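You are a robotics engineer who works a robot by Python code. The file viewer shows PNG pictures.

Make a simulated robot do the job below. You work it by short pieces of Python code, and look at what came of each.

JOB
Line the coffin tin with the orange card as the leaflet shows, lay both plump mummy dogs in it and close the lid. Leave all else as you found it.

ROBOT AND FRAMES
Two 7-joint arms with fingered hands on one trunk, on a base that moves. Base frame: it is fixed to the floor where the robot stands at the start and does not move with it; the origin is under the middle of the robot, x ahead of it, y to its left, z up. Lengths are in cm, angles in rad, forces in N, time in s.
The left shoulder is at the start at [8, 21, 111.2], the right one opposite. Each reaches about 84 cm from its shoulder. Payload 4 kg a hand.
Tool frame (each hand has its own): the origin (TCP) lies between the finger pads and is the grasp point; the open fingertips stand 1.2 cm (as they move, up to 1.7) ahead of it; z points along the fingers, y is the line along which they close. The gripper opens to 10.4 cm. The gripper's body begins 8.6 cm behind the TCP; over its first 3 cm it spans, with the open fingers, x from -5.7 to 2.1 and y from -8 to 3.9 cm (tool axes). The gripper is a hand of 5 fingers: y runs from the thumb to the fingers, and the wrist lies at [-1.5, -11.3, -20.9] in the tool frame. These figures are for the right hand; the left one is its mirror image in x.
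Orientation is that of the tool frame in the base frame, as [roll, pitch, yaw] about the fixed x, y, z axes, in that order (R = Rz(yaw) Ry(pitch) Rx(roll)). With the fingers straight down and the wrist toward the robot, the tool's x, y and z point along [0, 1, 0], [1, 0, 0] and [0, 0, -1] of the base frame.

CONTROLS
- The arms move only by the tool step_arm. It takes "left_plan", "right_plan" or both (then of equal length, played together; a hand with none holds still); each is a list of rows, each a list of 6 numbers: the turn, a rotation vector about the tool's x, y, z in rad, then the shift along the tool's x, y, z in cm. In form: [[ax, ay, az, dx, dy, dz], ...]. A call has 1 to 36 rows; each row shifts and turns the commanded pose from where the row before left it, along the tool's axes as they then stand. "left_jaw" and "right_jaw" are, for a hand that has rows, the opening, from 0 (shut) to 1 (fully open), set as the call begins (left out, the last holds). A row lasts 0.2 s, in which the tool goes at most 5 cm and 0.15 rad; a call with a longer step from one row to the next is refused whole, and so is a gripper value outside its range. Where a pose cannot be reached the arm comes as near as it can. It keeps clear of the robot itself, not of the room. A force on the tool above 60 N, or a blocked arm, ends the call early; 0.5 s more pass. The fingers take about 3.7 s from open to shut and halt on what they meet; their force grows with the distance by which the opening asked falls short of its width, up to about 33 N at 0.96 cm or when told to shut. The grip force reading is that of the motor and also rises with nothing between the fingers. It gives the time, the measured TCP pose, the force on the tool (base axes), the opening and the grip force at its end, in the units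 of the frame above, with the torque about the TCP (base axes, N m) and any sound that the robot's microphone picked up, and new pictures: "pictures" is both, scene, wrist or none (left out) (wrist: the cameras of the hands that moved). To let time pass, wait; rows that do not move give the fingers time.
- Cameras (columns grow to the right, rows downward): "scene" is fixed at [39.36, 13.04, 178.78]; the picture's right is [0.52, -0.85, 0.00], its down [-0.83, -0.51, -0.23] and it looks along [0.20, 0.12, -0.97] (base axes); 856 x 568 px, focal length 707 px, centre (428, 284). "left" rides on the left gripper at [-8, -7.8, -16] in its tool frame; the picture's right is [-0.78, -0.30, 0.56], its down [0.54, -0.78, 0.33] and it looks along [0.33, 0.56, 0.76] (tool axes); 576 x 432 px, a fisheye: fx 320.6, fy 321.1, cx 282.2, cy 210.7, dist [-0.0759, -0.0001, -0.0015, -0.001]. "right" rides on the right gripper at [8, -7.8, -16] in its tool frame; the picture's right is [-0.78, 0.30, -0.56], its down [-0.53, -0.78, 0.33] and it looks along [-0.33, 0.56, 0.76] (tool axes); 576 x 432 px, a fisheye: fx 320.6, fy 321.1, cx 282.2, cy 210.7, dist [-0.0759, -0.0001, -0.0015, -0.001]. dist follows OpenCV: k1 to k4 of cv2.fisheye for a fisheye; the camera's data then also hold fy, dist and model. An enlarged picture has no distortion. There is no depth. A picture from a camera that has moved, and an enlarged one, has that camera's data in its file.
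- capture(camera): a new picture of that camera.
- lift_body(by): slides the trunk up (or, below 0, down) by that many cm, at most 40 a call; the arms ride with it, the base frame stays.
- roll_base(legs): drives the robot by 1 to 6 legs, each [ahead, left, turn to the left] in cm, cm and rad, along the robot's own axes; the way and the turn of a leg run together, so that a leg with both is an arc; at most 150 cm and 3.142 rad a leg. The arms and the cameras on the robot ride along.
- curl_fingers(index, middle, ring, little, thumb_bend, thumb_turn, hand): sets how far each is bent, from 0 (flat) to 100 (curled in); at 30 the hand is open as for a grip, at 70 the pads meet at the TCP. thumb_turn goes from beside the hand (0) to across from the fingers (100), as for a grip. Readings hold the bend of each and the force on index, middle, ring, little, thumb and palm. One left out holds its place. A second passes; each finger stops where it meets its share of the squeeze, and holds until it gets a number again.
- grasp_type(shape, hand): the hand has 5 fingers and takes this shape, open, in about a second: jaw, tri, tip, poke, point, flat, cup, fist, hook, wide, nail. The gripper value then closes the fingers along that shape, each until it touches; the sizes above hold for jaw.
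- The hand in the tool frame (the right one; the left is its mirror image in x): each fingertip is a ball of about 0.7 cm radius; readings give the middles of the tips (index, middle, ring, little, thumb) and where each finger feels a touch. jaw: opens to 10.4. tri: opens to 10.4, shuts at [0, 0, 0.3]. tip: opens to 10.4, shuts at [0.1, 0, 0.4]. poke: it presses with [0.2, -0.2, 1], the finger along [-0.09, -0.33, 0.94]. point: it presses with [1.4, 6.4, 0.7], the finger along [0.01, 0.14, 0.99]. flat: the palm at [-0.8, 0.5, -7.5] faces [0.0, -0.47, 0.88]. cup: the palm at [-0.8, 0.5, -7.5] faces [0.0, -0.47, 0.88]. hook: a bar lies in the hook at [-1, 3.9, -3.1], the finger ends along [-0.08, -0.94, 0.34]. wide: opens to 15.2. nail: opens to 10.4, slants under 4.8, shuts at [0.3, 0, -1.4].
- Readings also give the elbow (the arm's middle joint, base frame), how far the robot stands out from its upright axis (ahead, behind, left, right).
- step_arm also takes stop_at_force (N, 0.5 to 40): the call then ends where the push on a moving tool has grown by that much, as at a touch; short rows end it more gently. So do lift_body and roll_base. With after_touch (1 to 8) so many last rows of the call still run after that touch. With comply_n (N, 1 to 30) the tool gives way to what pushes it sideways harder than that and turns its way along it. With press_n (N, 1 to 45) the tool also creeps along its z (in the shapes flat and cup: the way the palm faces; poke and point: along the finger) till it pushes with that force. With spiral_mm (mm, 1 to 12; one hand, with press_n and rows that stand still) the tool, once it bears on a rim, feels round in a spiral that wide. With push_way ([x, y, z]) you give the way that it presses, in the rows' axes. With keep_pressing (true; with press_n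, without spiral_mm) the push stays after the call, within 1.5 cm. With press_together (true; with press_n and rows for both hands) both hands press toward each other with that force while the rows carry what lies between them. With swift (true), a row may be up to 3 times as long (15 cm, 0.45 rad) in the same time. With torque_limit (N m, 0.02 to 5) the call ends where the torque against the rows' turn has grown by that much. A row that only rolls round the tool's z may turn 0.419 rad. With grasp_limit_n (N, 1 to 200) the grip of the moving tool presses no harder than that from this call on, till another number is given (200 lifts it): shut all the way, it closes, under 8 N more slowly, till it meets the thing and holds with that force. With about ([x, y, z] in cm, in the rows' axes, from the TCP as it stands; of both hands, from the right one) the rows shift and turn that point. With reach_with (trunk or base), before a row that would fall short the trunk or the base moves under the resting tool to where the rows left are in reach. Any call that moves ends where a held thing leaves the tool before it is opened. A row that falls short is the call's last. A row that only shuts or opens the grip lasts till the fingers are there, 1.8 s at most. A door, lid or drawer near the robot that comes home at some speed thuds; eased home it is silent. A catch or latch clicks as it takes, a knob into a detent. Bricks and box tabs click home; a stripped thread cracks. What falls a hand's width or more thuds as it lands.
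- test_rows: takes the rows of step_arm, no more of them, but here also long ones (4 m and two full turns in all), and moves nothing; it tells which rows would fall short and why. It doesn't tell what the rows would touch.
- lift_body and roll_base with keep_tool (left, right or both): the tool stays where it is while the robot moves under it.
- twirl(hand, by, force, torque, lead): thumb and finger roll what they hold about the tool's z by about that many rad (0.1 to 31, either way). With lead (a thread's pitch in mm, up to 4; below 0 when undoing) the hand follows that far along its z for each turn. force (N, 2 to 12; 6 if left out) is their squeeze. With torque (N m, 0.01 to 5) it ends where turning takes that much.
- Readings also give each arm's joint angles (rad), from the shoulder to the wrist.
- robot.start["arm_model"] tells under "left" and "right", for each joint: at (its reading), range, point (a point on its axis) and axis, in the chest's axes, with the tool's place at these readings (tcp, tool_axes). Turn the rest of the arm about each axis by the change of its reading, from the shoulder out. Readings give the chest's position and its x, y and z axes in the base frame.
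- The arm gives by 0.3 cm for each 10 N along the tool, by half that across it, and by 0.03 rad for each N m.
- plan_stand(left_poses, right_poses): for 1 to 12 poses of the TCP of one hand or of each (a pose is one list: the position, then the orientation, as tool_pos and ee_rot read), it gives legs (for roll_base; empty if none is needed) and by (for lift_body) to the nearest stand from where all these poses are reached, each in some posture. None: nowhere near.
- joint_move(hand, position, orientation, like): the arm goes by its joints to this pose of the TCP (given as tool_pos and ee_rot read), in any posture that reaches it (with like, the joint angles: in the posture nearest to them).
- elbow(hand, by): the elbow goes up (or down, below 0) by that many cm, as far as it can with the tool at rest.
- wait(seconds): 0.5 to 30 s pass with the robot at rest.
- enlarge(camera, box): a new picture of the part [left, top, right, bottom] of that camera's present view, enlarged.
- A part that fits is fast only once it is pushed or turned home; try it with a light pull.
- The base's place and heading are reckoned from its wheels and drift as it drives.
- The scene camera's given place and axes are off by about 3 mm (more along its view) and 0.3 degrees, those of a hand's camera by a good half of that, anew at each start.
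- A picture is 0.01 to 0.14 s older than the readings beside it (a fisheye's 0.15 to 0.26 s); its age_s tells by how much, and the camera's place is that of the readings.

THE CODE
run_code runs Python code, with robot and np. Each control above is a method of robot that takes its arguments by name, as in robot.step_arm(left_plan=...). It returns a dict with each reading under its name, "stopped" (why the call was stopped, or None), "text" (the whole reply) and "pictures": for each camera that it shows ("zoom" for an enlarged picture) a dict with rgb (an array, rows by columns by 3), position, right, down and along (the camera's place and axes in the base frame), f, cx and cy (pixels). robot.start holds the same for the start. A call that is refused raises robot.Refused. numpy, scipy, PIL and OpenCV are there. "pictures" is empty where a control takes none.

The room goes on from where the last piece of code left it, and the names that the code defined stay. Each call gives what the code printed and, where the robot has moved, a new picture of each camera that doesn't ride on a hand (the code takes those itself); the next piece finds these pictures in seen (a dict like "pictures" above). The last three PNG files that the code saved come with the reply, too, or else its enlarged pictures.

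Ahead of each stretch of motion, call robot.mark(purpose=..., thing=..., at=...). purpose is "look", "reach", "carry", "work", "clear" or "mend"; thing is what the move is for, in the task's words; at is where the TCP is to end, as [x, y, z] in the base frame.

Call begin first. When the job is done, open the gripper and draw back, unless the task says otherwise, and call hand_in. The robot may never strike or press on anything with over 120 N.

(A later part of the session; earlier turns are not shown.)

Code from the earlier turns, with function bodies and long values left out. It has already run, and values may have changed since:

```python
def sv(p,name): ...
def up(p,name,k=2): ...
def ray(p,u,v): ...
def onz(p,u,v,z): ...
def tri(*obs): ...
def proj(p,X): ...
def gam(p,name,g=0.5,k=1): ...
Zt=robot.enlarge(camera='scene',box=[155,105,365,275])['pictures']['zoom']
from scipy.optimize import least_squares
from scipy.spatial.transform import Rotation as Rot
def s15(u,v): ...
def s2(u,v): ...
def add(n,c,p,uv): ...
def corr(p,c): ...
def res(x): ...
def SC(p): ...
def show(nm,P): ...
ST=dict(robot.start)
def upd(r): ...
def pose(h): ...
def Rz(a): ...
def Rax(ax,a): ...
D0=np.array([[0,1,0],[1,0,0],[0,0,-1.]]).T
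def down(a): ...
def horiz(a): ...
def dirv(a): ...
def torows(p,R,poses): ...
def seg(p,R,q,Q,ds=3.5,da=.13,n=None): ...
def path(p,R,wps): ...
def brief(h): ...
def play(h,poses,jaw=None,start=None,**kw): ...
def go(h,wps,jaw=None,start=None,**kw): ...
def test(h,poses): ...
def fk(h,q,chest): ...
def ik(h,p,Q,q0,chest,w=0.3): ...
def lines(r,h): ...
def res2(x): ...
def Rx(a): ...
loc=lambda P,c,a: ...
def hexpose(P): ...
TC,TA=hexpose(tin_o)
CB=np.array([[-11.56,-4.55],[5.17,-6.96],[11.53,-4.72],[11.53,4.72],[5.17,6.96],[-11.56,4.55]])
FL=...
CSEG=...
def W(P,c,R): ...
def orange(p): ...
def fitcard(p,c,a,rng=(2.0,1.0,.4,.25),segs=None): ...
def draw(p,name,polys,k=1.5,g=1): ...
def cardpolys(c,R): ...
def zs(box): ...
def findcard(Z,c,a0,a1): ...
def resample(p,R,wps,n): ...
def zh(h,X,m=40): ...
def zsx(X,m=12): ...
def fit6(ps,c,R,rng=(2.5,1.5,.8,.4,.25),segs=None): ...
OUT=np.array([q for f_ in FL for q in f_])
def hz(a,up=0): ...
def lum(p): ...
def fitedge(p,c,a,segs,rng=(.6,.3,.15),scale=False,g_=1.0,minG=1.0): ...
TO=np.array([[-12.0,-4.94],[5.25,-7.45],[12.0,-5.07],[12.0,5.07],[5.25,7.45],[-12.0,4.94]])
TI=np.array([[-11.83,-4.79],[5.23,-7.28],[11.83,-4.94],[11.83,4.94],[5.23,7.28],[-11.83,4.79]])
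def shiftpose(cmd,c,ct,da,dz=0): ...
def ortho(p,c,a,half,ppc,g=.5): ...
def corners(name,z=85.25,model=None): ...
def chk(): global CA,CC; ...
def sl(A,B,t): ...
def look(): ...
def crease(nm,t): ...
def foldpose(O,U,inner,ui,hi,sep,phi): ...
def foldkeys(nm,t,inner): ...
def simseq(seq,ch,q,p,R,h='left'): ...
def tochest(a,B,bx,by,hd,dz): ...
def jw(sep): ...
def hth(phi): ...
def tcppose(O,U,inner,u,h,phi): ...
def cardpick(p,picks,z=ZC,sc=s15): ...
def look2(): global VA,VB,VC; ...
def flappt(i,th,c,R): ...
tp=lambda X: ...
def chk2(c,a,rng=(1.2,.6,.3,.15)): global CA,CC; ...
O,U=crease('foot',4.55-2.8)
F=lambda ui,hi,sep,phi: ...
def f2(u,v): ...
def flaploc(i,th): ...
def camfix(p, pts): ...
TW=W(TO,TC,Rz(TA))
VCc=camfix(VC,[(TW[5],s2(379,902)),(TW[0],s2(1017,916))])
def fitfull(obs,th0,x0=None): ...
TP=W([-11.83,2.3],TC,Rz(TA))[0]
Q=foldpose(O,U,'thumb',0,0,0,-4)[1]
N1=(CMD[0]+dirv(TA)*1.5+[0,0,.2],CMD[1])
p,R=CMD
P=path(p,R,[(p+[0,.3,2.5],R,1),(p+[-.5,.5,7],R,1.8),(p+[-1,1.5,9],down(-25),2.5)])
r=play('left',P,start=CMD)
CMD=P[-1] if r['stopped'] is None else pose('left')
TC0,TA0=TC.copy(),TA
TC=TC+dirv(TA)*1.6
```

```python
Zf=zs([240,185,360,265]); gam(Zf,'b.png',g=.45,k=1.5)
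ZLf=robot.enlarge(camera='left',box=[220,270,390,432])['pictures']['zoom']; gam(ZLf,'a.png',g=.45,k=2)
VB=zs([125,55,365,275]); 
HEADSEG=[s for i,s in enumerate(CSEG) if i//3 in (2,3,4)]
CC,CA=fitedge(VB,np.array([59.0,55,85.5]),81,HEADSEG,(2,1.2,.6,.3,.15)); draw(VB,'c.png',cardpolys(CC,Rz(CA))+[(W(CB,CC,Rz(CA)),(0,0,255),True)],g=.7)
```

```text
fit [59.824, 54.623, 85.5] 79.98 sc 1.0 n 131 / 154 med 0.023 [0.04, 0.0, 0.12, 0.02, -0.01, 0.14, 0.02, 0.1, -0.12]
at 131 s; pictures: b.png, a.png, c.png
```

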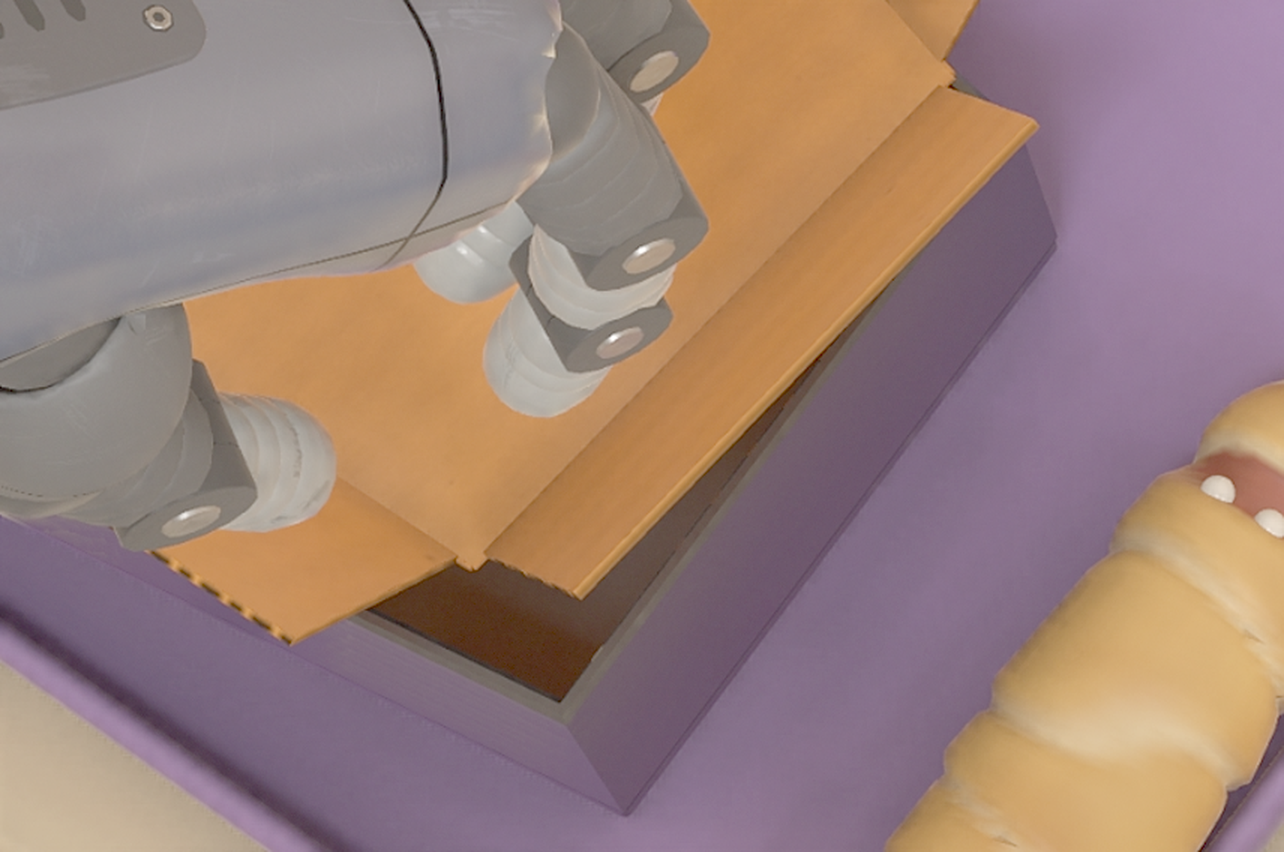

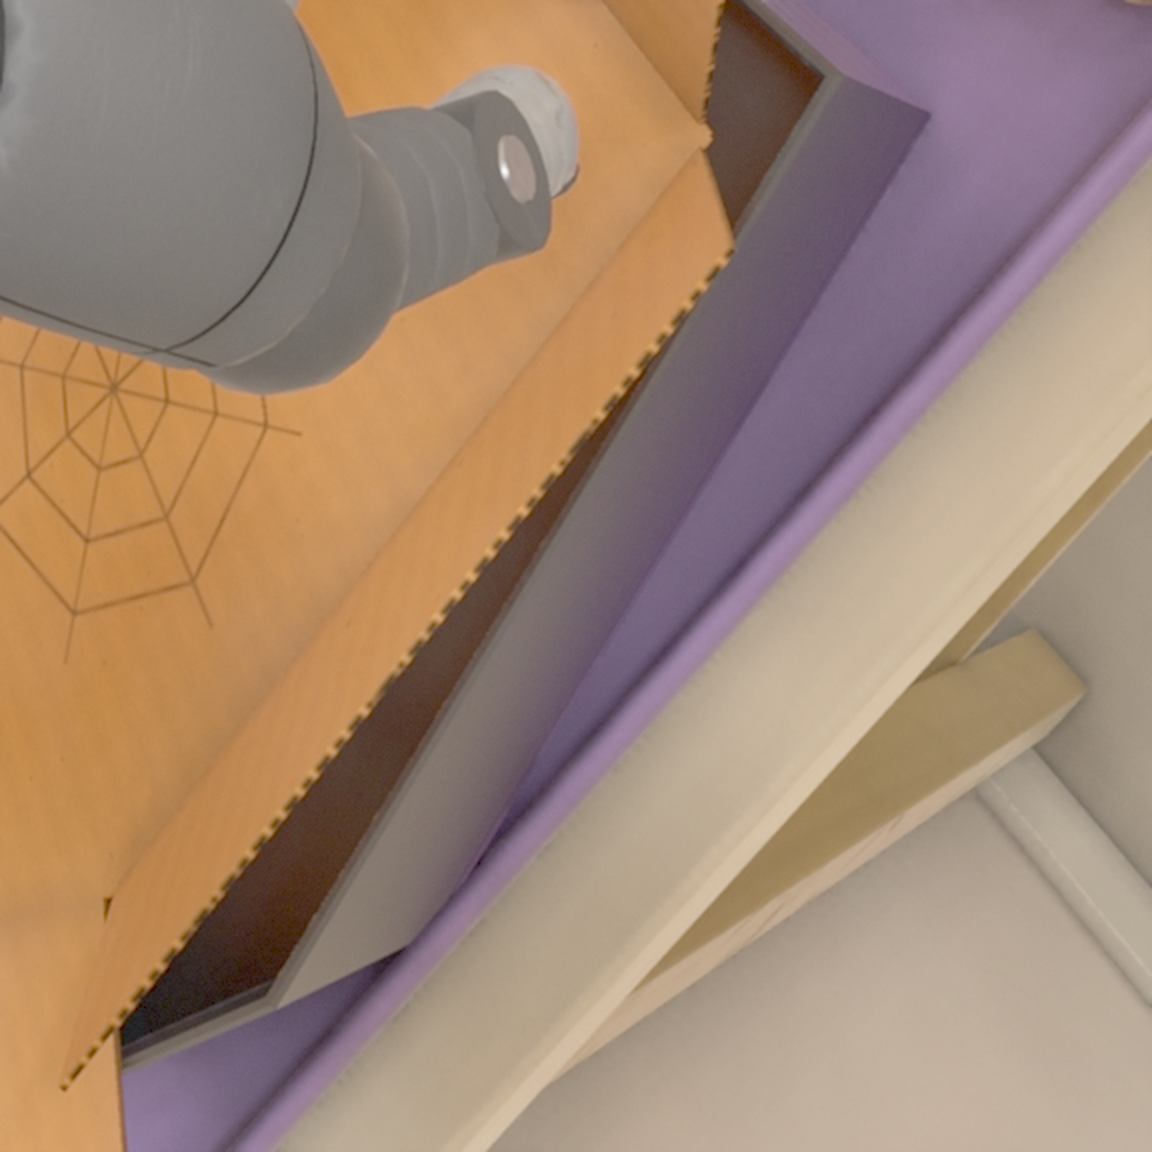

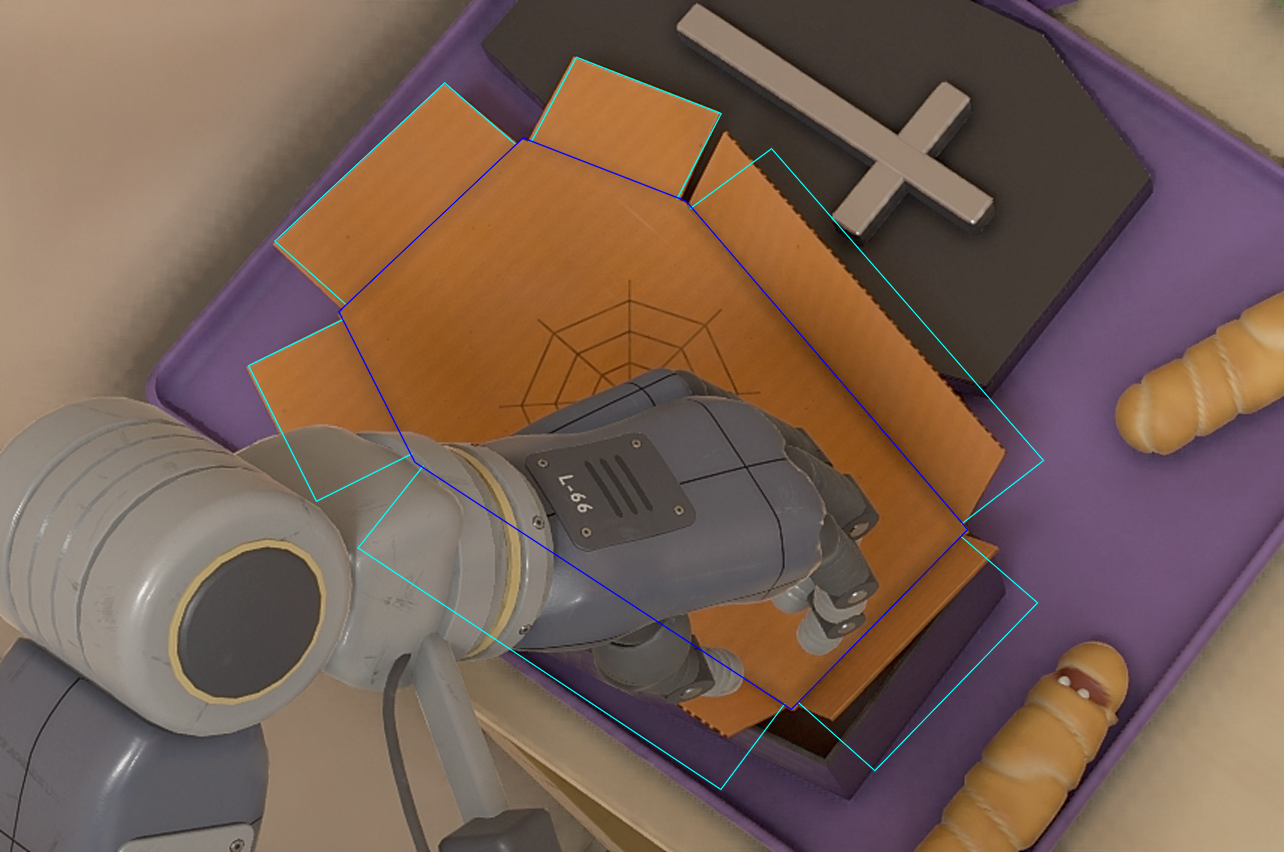

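```python
b0=[onz(SC(Zt),*s15(*q),80.58) for q in [(873,823),(1085,553)]]; b1=[onz(Zf,*s15(*q),80.58) for q in [(628,815),(1057,243)]]
print(b0,b1,onz(Zf,*s15(566,722),85.22),W(TO[5],TC0,Rz(TA0)))
ang=lambda d:np.degrees(np.arctan2(d[1],d[0]))
print(ang(b0[1]-b0[0]),ang(b1[1]-b1[0]))
w=[onz(ZLf,*s2(*q),85.3) for q in [(842,77),(277,1007)]]; print(w,np.linalg.norm(w[1]-w[0]),ang(w[1]-w[0])-8.28)
TA=float(np.mean([TA0+ang(b1[1]-b1[0])-ang(b0[1]-b0[0]),ang(w[1]-w[0])-8.28]))
TC=W(TO[5],TC0,Rz(TA0))[0]+(b1[0]-b0[0])-Rz(TA)@np.r_[TO[5],0]; print(TC,TA)
CC,CA=cardpick(VB,[(6,(445,82)),(7,(274,242)),(5,(575,56)),(4,(722,112)),(8,(247,366)),(CB[0],(969,528)),(CB[5],(793,710))],z=85.42)
```

```text
[array([51.93, 40.28, 80.58]), array([61.94, 39.57, 80.58])] [array([52.31, 41.81, 80.58]), array([62.18, 41.37, 80.58])] [52.31 41.82 85.22] [[51.93 40.28 85.22]]
-4.036290796408149 -2.5644165765012468
[array([52.2 , 41.71, 85.3 ]), array([50.46, 59.07, 85.3 ])] 17.45291692492347 87.44307748654339
[57.77 53.6  85.22] 87.5131069291973
card [59.87 54.64 85.42] 80.12 in tin [[ 1.13 -2.05]] -7.4 res 0.07
at 131 s; pictures: none, as the robot has not moved
```

```python
ns=np.array([.328,-.945]); ds_=np.array([.945,.328])
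IX=np.array([-.62,5.82,.3])
kl=np.array([6.73,-10.38])+3.6*ds_+.72*ns
nw=W(ns,np.zeros(3),Rz(CA))[0]; nw2=W(ns,np.zeros(3),Rz(CA+3))[0]
A0=W(kl,CC,Rz(CA))[0]; A0[2]=85.15
Q=Rz(ang(nw)-12)@Rax([0,1,0],12)@D0; tp=lambda X:(X-Q@IX,Q)
A1=A0-nw2*1.55
robot.mark(purpose='mend',thing='orange card',at=list(map(float,tp(A1)[0])))
P=path(*CMD,[tp(A0+nw*.5+[0,-3,5.5])+(1.6,),tp(A0+nw*1.0+[0,0,2.5])+(1.2,),tp(A0+nw*.7)+(.8,),tp(A1)+(.3,)])
t=test('left',P)
def look3(c,a,rng=(1.2,.6,.3,.15)):
    global VA,VB,VC,CC,CA
    VA=robot.capture(camera='left')['pictures']['left']; VB=zs([125,65,365,275]); VC=robot.enlarge(camera='right',box=[0,55,36,175])['pictures']['zoom']
    up(VA,'a.png'); gam(VC,'c.png',g=.7,k=2)
    CC,CA=fitedge(VB,c,a,HEADSEG,rng); print(loc(CC,TC,TA),round(CA-TA,2), 'foot',loc(W([-11.56,0],CC,Rz(CA)),TC,TA),'head',loc(W([11.53,0],CC,Rz(CA)),TC,TA))
    draw(VB,'b.png',cardpolys(CC,Rz(CA))[6:15]+[(W(TI,TC,Rz(TA)),(0,255,0),True),(W(CB,CC,Rz(CA)),(0,0,255),True)],g=.7)
if 'every row' in t['text']:
    r=play('left',P,start=CMD,jaw=1.0); CMD=P[-1]; look3(CC-nw2*1.1,CA+4)
```

```text
every row is in reach
left fingertips at the last pose, as now bent (base frame): [[65.8, 62.9, 85.9], [65.9, 64.6, 85.9], [66.1, 66.3, 86.3], [66.7, 67.8, 87.5], [62.6, 63.7, 86.7]]
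t 138.3 stop None left pos [63.96, 63.59, 86.55] rot [-2.932, -0.002, 1.524] F [0.4, -0.1, -0.5] T [0.01, 0.0, -0.02] w 10.36 g 0.0 ff [0.0, 0.0, 0.0, 0.0, 0.1, 0.0] elbow [28.72, 57.06, 104.17] q [1.107, 0.829, -0.876, 1.124, 0.771, -1.297, -0.393]
fit [58.724, 54.139, 85.42] 84.51 sc 1.0 n 143 / 154 med 0.044 [0.12, 0.11, 0.01, -0.0, -0.0, 0.02, 0.11, 0.0, 0.06]
[[ 0.58 -0.92]] -3.0 foot [[-10.96  -0.32]] head [[12.1  -1.53]]
at 138 s; pictures: scene, a.png, c.png, b.png
```

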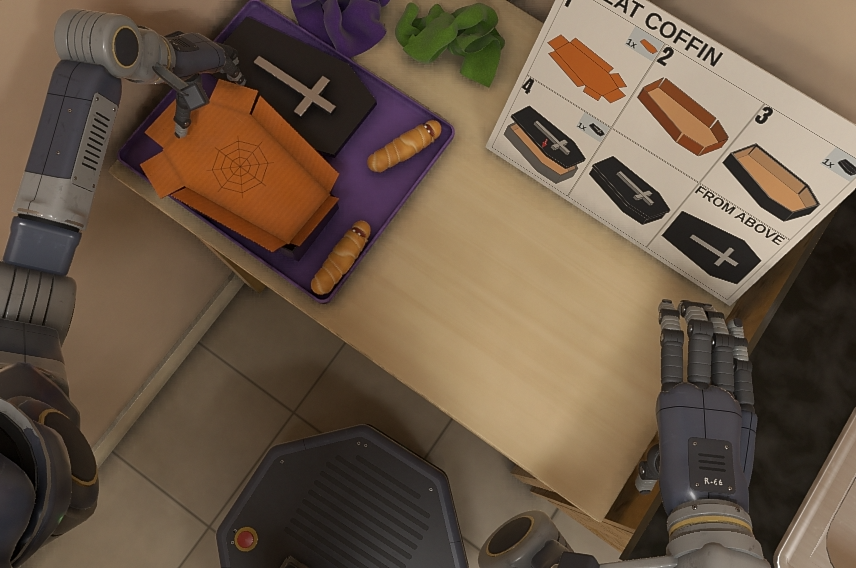

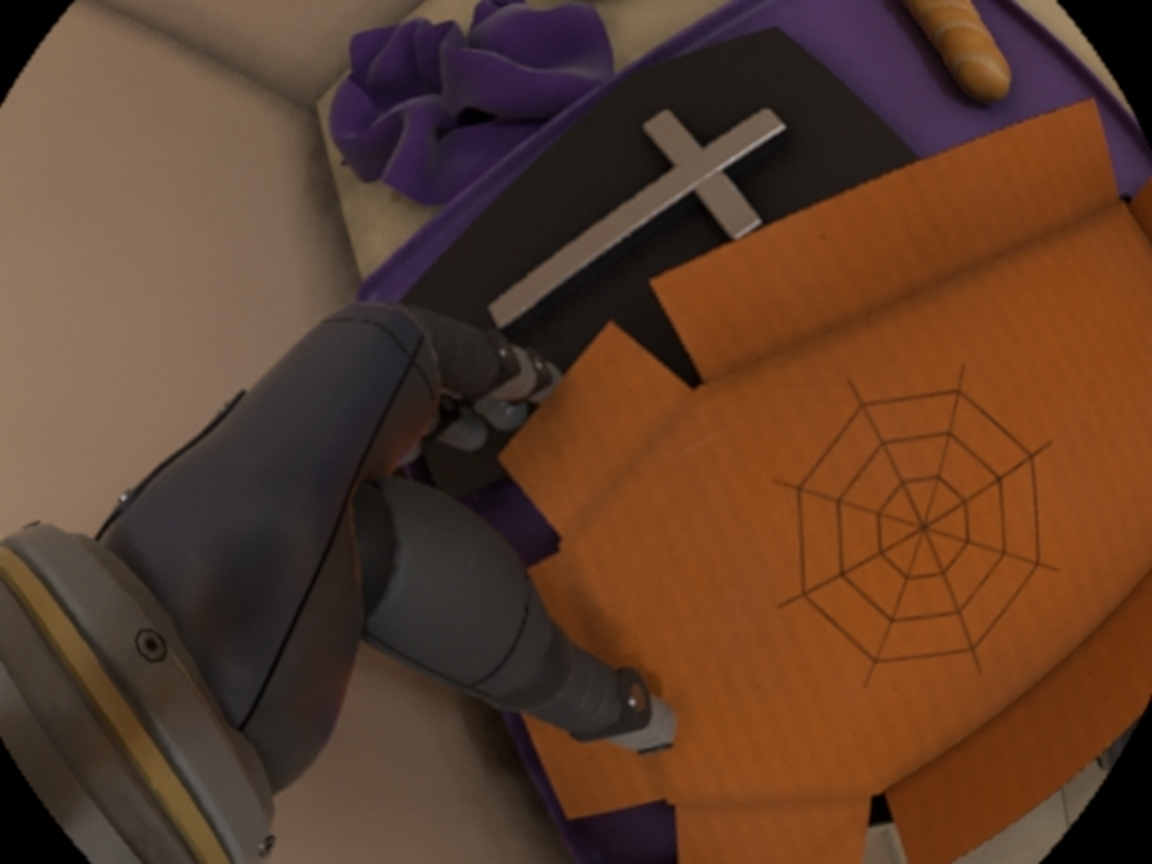

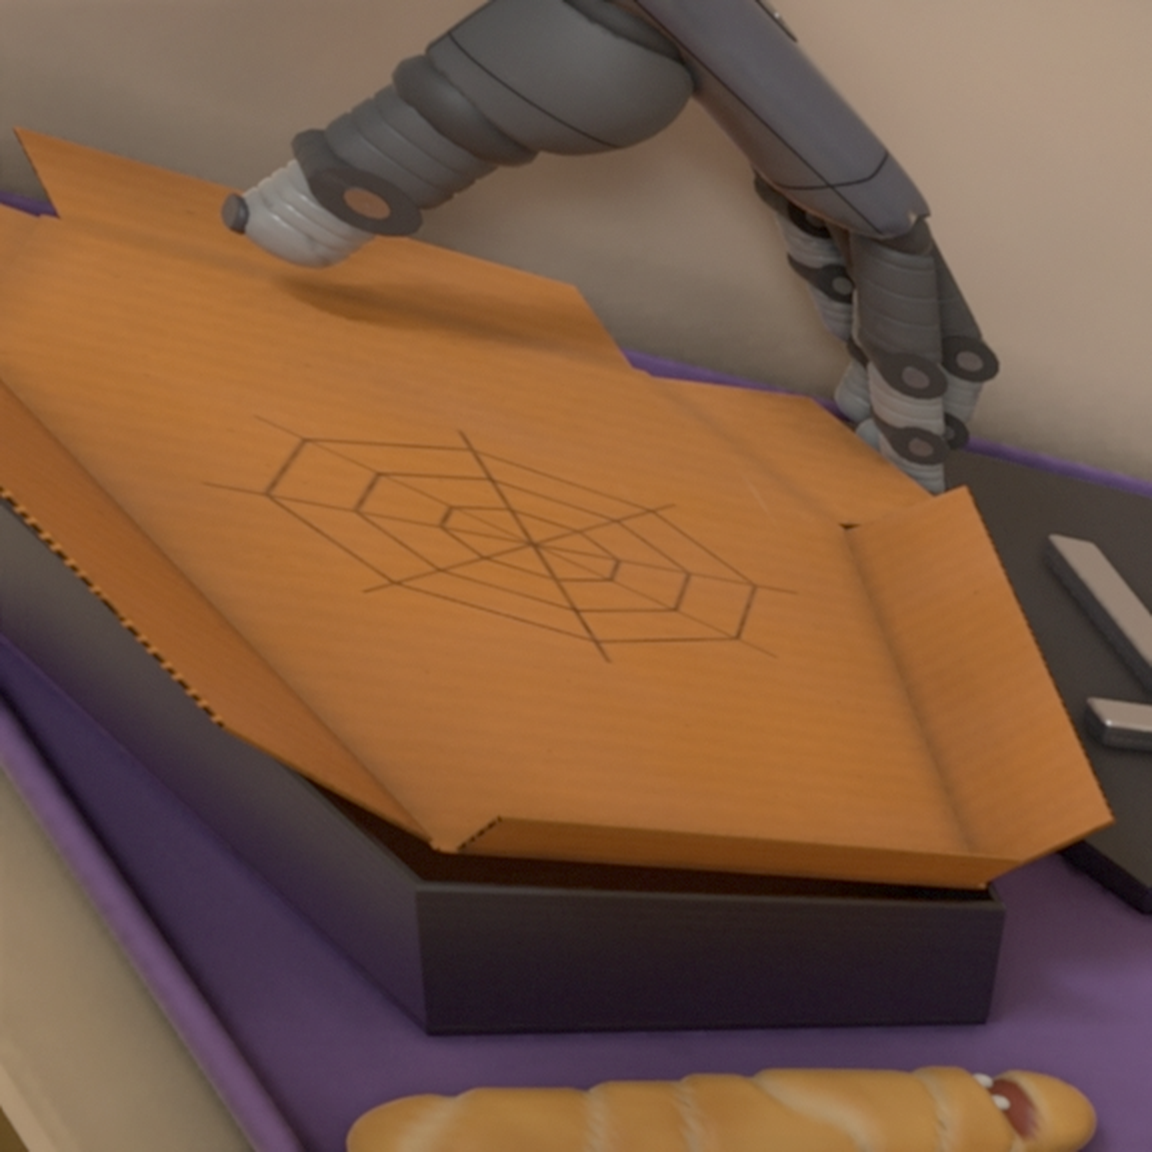

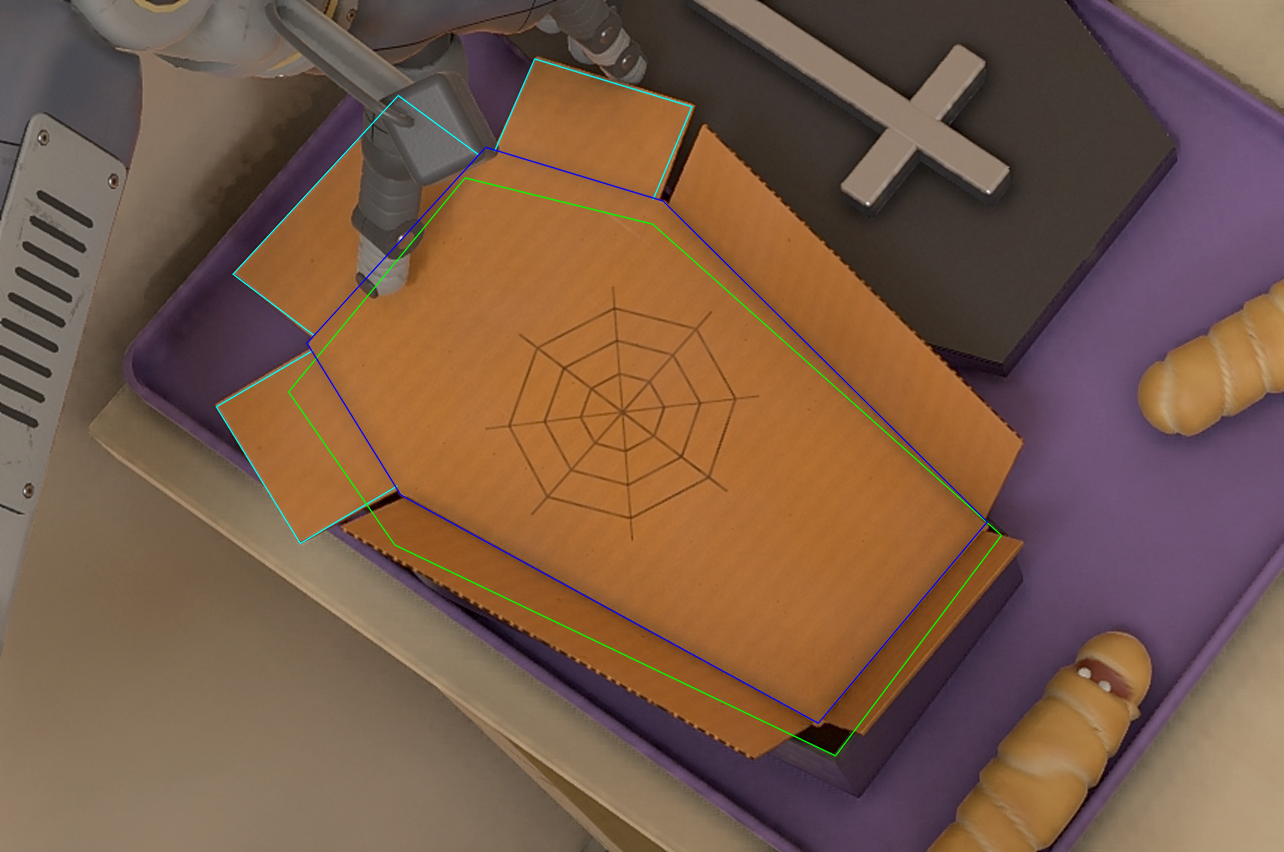

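```python
nw=W(ns,np.zeros(3),Rz(CA+1.5))[0]; dw=W(ds_,np.zeros(3),Rz(CA+1.5))[0]
N1=(CMD[0]-nw*1.17-dw*.45,Q)
r=play('left',seg(*CMD,*N1,ds=.25),start=CMD); CMD=N1; look3(np.r_[TC[:2]+[.1,.2],85.42],TA); corners('a.png')
```

```text
t 139.8 stop None left pos [63.14, 62.89, 86.7] rot [-2.932, -0.002, 1.524] F [-0.3, -0.8, -0.9] T [-0.04, -0.02, -0.03] w 10.36 g 0.1 ff [0.1, 0.0, 0.1, 0.0, 0.1, 0.0] elbow [27.86, 56.72, 103.5] q [1.148, 0.803, -0.911, 1.192, 0.766, -1.312, -0.37]
fit [57.923, 53.624, 85.42] 86.56 sc 1.0 n 140 / 154 med 0.052 [0.12, 0.07, 0.0, 0.03, -0.0, 0.06, 0.1, 0.01, 0.09]
[[ 0.03 -0.15]] -0.95 foot [[-11.53   0.04]] head [[11.56 -0.34]]
at 140 s; pictures: scene, c.png, b.png, a.png
```

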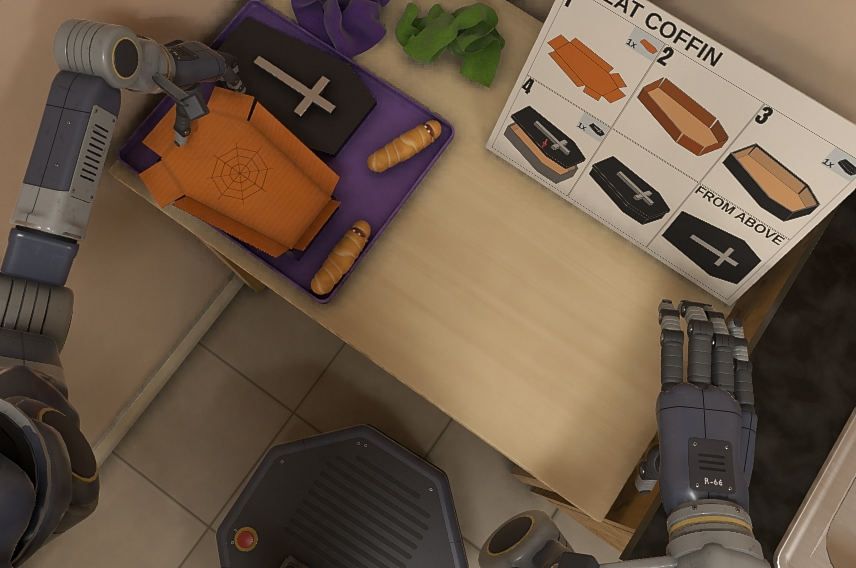

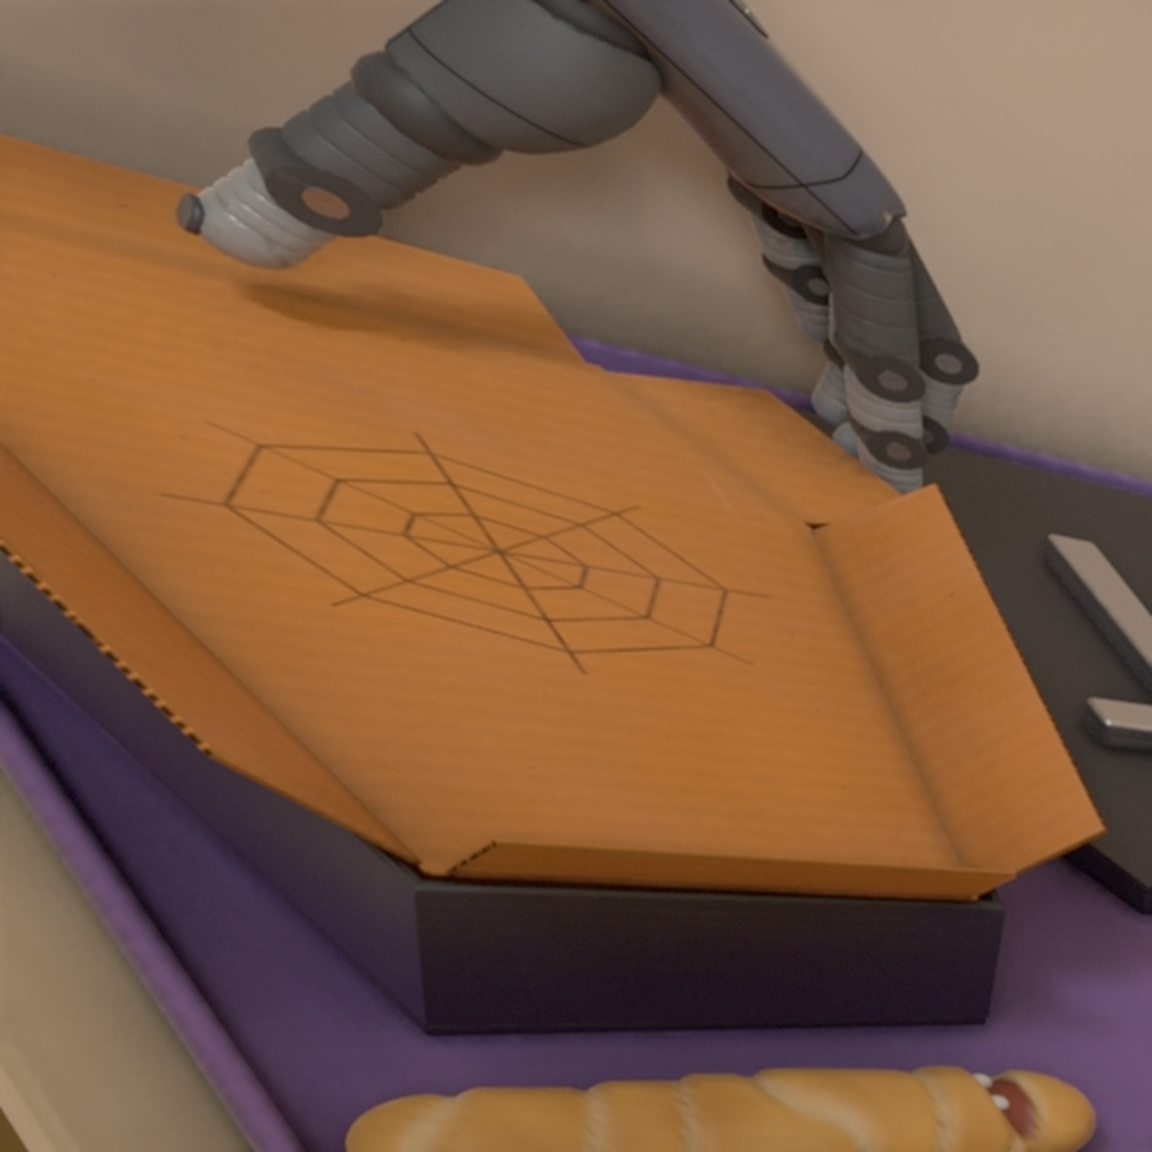

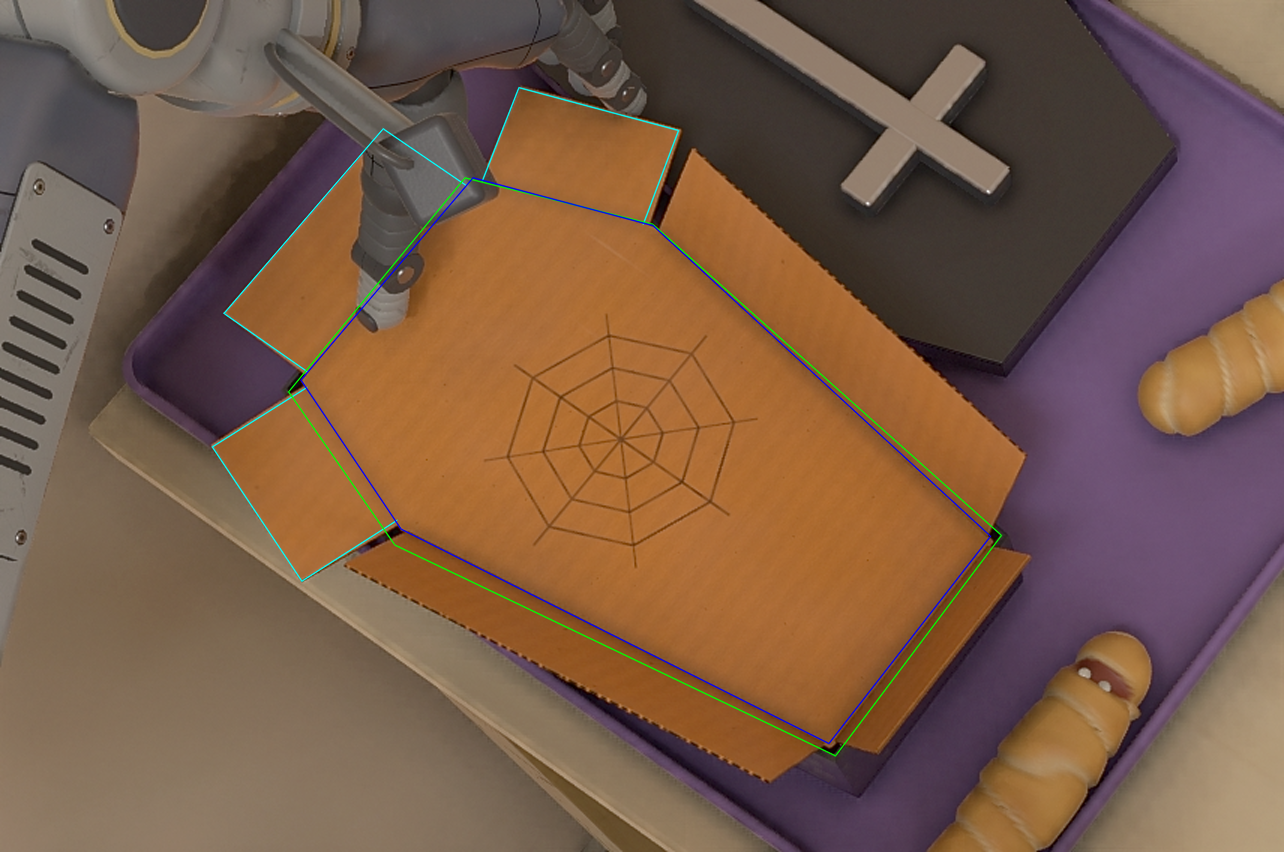

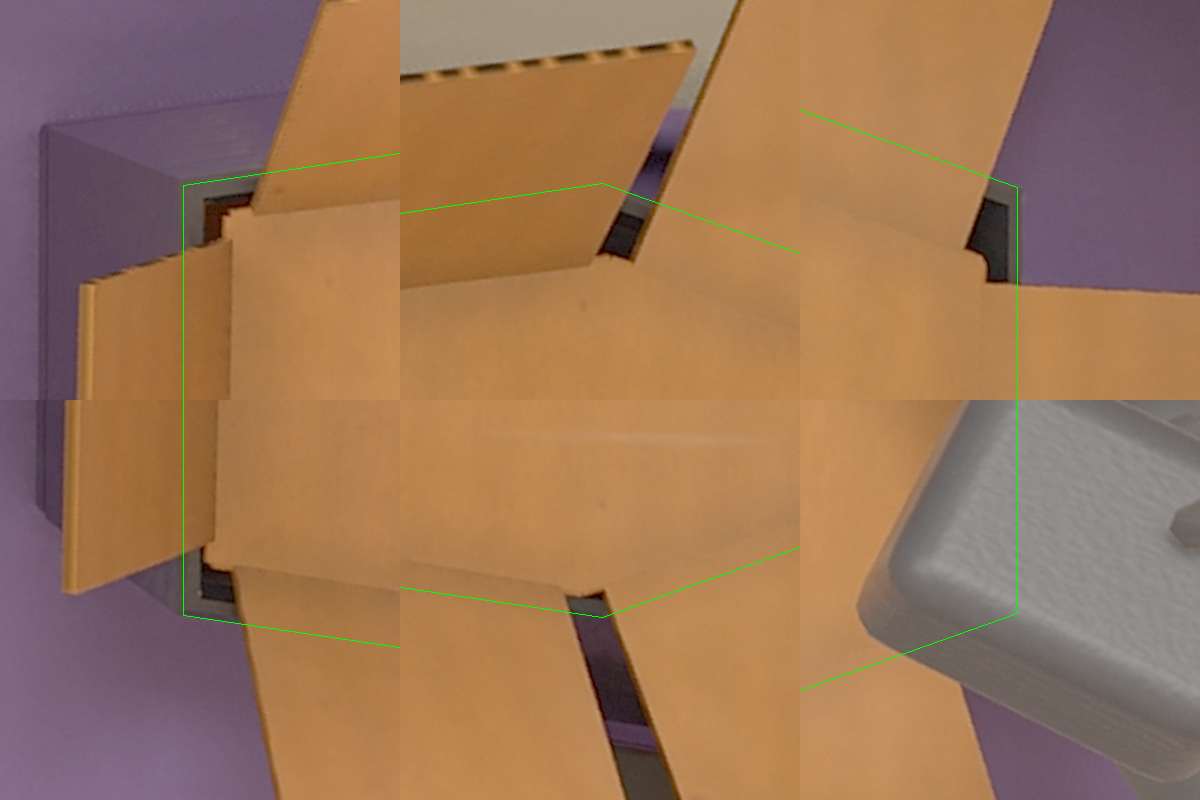

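```python
TC=TC+dirv(TA)*.03
N1=(CMD[0]+dirv(TA+90)*.36,Q)
r=play('left',seg(*CMD,*N1,n=3),start=CMD); CMD=N1; look3(np.r_[TC[:2],85.42],TA); corners('a.png')
```

```text
t 140.6 stop None left pos [62.66, 63.04, 86.75] rot [-2.932, -0.002, 1.524] F [-0.6, -0.1, 0.0] T [0.02, 0.0, 0.04] w 10.36 g 0.0 ff [0.1, 0.0, 0.1, 0.0, 0.1, 0.0] elbow [27.56, 56.57, 103.35] q [1.161, 0.796, -0.911, 1.206, 0.764, -1.319, -0.372]
fit [57.713, 53.719, 85.42] 87.55 sc 1.0 n 140 / 154 med 0.037 [0.12, 0.04, 0.01, 0.03, -0.01, 0.11, 0.04, 0.04, 0.12]
[[0.09 0.07]] 0.04 foot [[-11.47   0.06]] head [[11.62  0.08]]
at 141 s; pictures: scene, c.png, b.png, a.png
```

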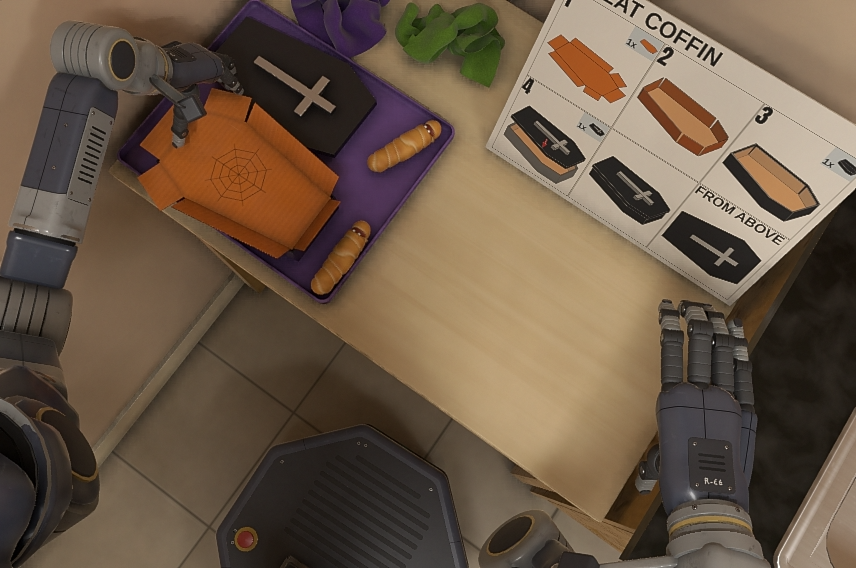

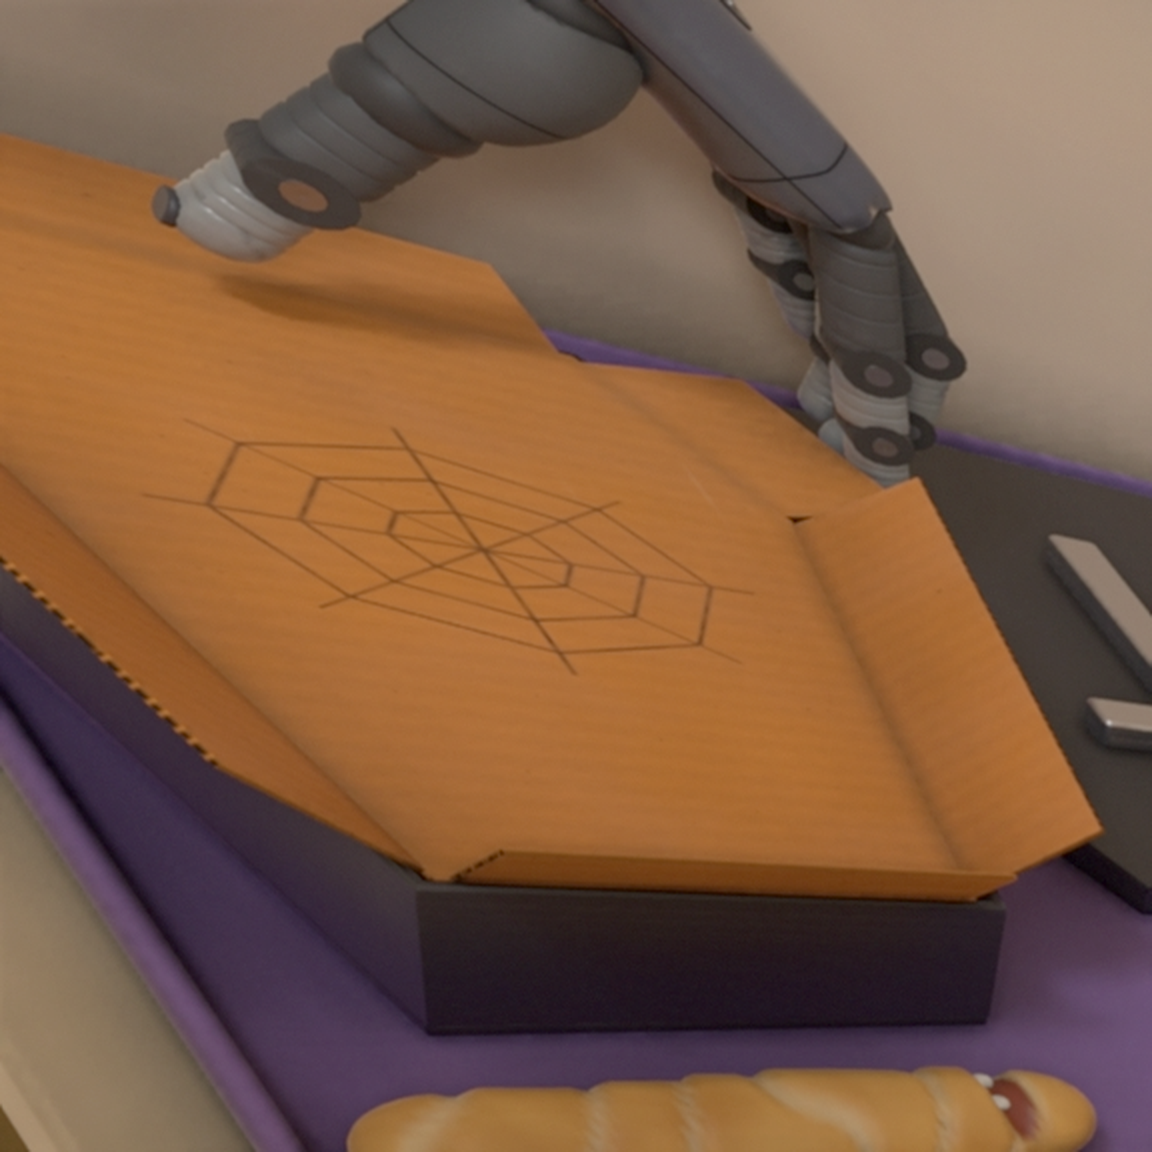

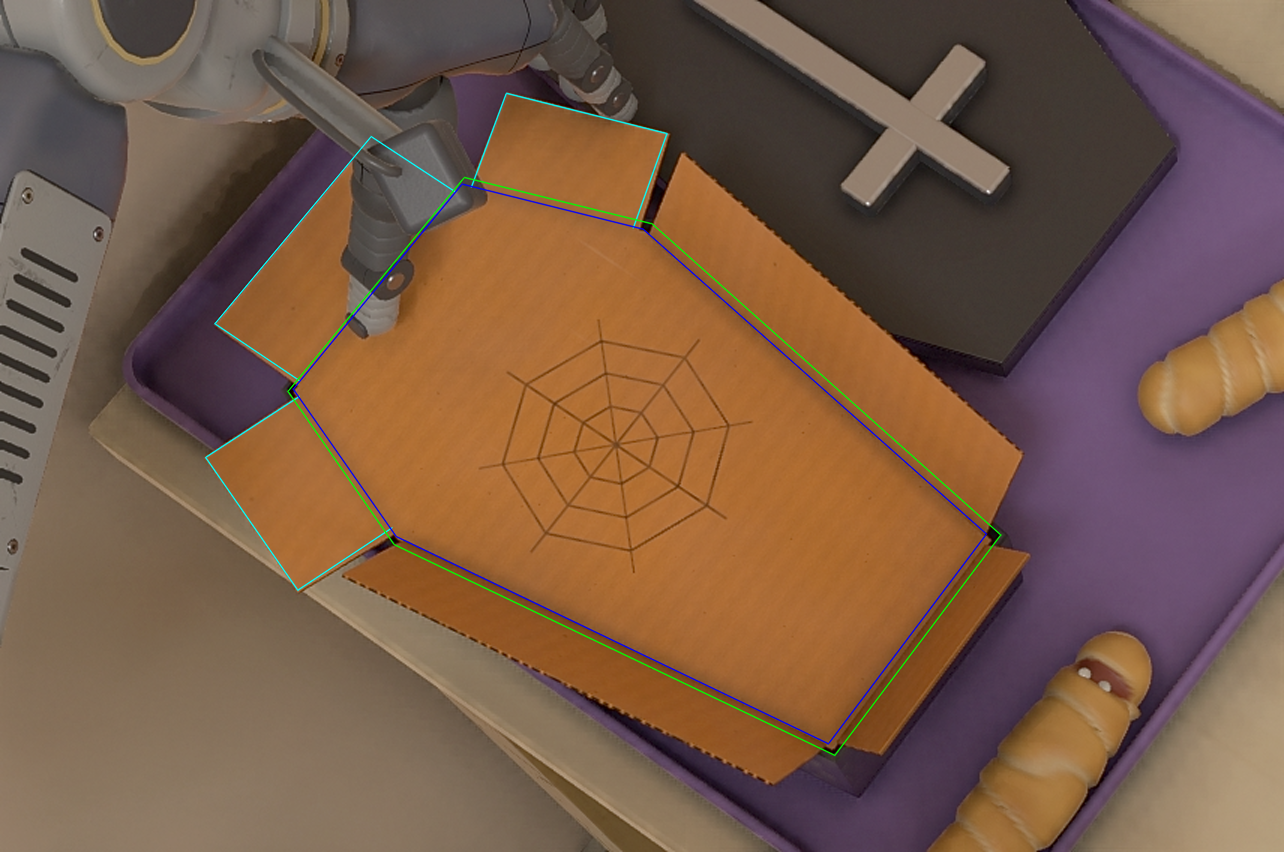

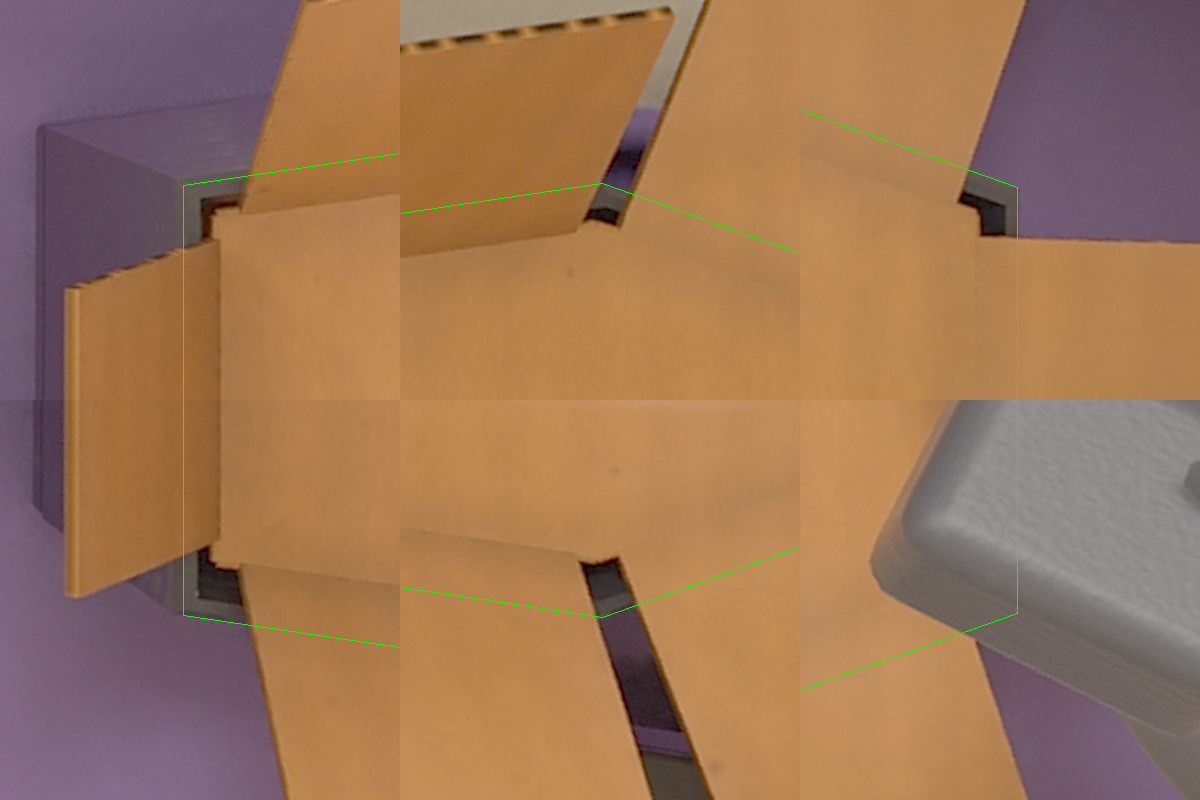

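```python
PP=W([5.6,0.4],TC,Rz(TA))[0]; QP=down(TA-90+5); at=lambda z:(np.r_[PP[:2],z],QP)
robot.mark(purpose='work',thing='orange card',at=list(map(float,at(82.1)[0])))
p,R=CMD
P0=path(p,R,[(p+nw*.9+[0,0,.1],R,.5),(p+nw*1.1+[0,0,2.2],R,1.1)])
r=play('left',P0,start=CMD)
P=path(*P0[-1],[(at(88.6)[0]+[1.5,1.5,0],sl(R,QP,.8),1.5),at(87.9)+(.8,),at(87.0)+(.5,)])
r=play('left',P,start=P0[-1],jaw=jw(7.5)); CMD=P[-1]
look3(CC,CA)
lc=loc(CC,TC,TA)[0]
if r['stopped'] is None and abs(lc[1])<.2 and abs(lc[0])<.25:
    r=play('left',seg(*CMD,*at(84.0),ds=.2)+[at(84.0)],start=CMD); CMD=at(84.0); print(ST['left_fingertips'],ST.get('left_touch')); look2()
```

```text
t 141.8 stop None left pos [63.76, 63.15, 88.95] rot [-2.933, -0.002, 1.524] F [0.0, -0.2, -0.6] T [0.05, 0.0, -0.01] w 10.36 g 0.0 ff [0.1, 0.0, 0.1, 0.0, 0.1, 0.1] elbow [28.68, 57.67, 104.54] q [1.129, 0.848, -0.885, 1.196, 0.782, -1.358, -0.353]
t 144.0 stop None left pos [57.56, 59.17, 87.09] rot [-3.14, 0.004, 1.616] F [0.7, -0.4, -0.6] T [-0.02, 0.03, 0.03] w 6.01 g 0.1 ff [0.1, 0.0, 0.1, 0.0, 0.1, 0.1] elbow [20.24, 48.65, 97.4] q [1.478, 0.428, -0.962, 1.639, 0.616, -1.278, -0.403]
fit [57.771, 53.676, 85.42] 87.9 sc 1.0 n 110 / 154 med 0.049 [0.14, 0.02, 0.0, 0.01, -0.02, 0.06, 0.11, 0.07, 0.03]
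[[0.05 0.01]] 0.38 foot [[-11.51  -0.07]] head [[11.58  0.08]]
t 147.4 stop None left pos [57.44, 59.23, 84.25] rot [3.14, 0.0, 1.616] F [1.7, -0.5, 3.1] T [-0.01, 0.01, 0.0] w 6.22 g 0.0 ff [1.3, 0.0, 0.0, 0.0, 1.7, 0.0] elbow [20.09, 47.33, 96.89] q [1.487, 0.38, -0.967, 1.576, 0.599, -1.201, -0.463]
[[-0.59, 3.89, 0.36], [1.06, 3.86, 0.55], [2.76, 3.89, 0.1], [4.26, 4.0, -1.18], [-0.11, -3.83, 0.35]] [[-1.0, 4.07, 1.16], None, None, None, [-0.53, -4.39, 1.21]]
at 147 s; pictures: scene, a.png, b.png, c.png
```

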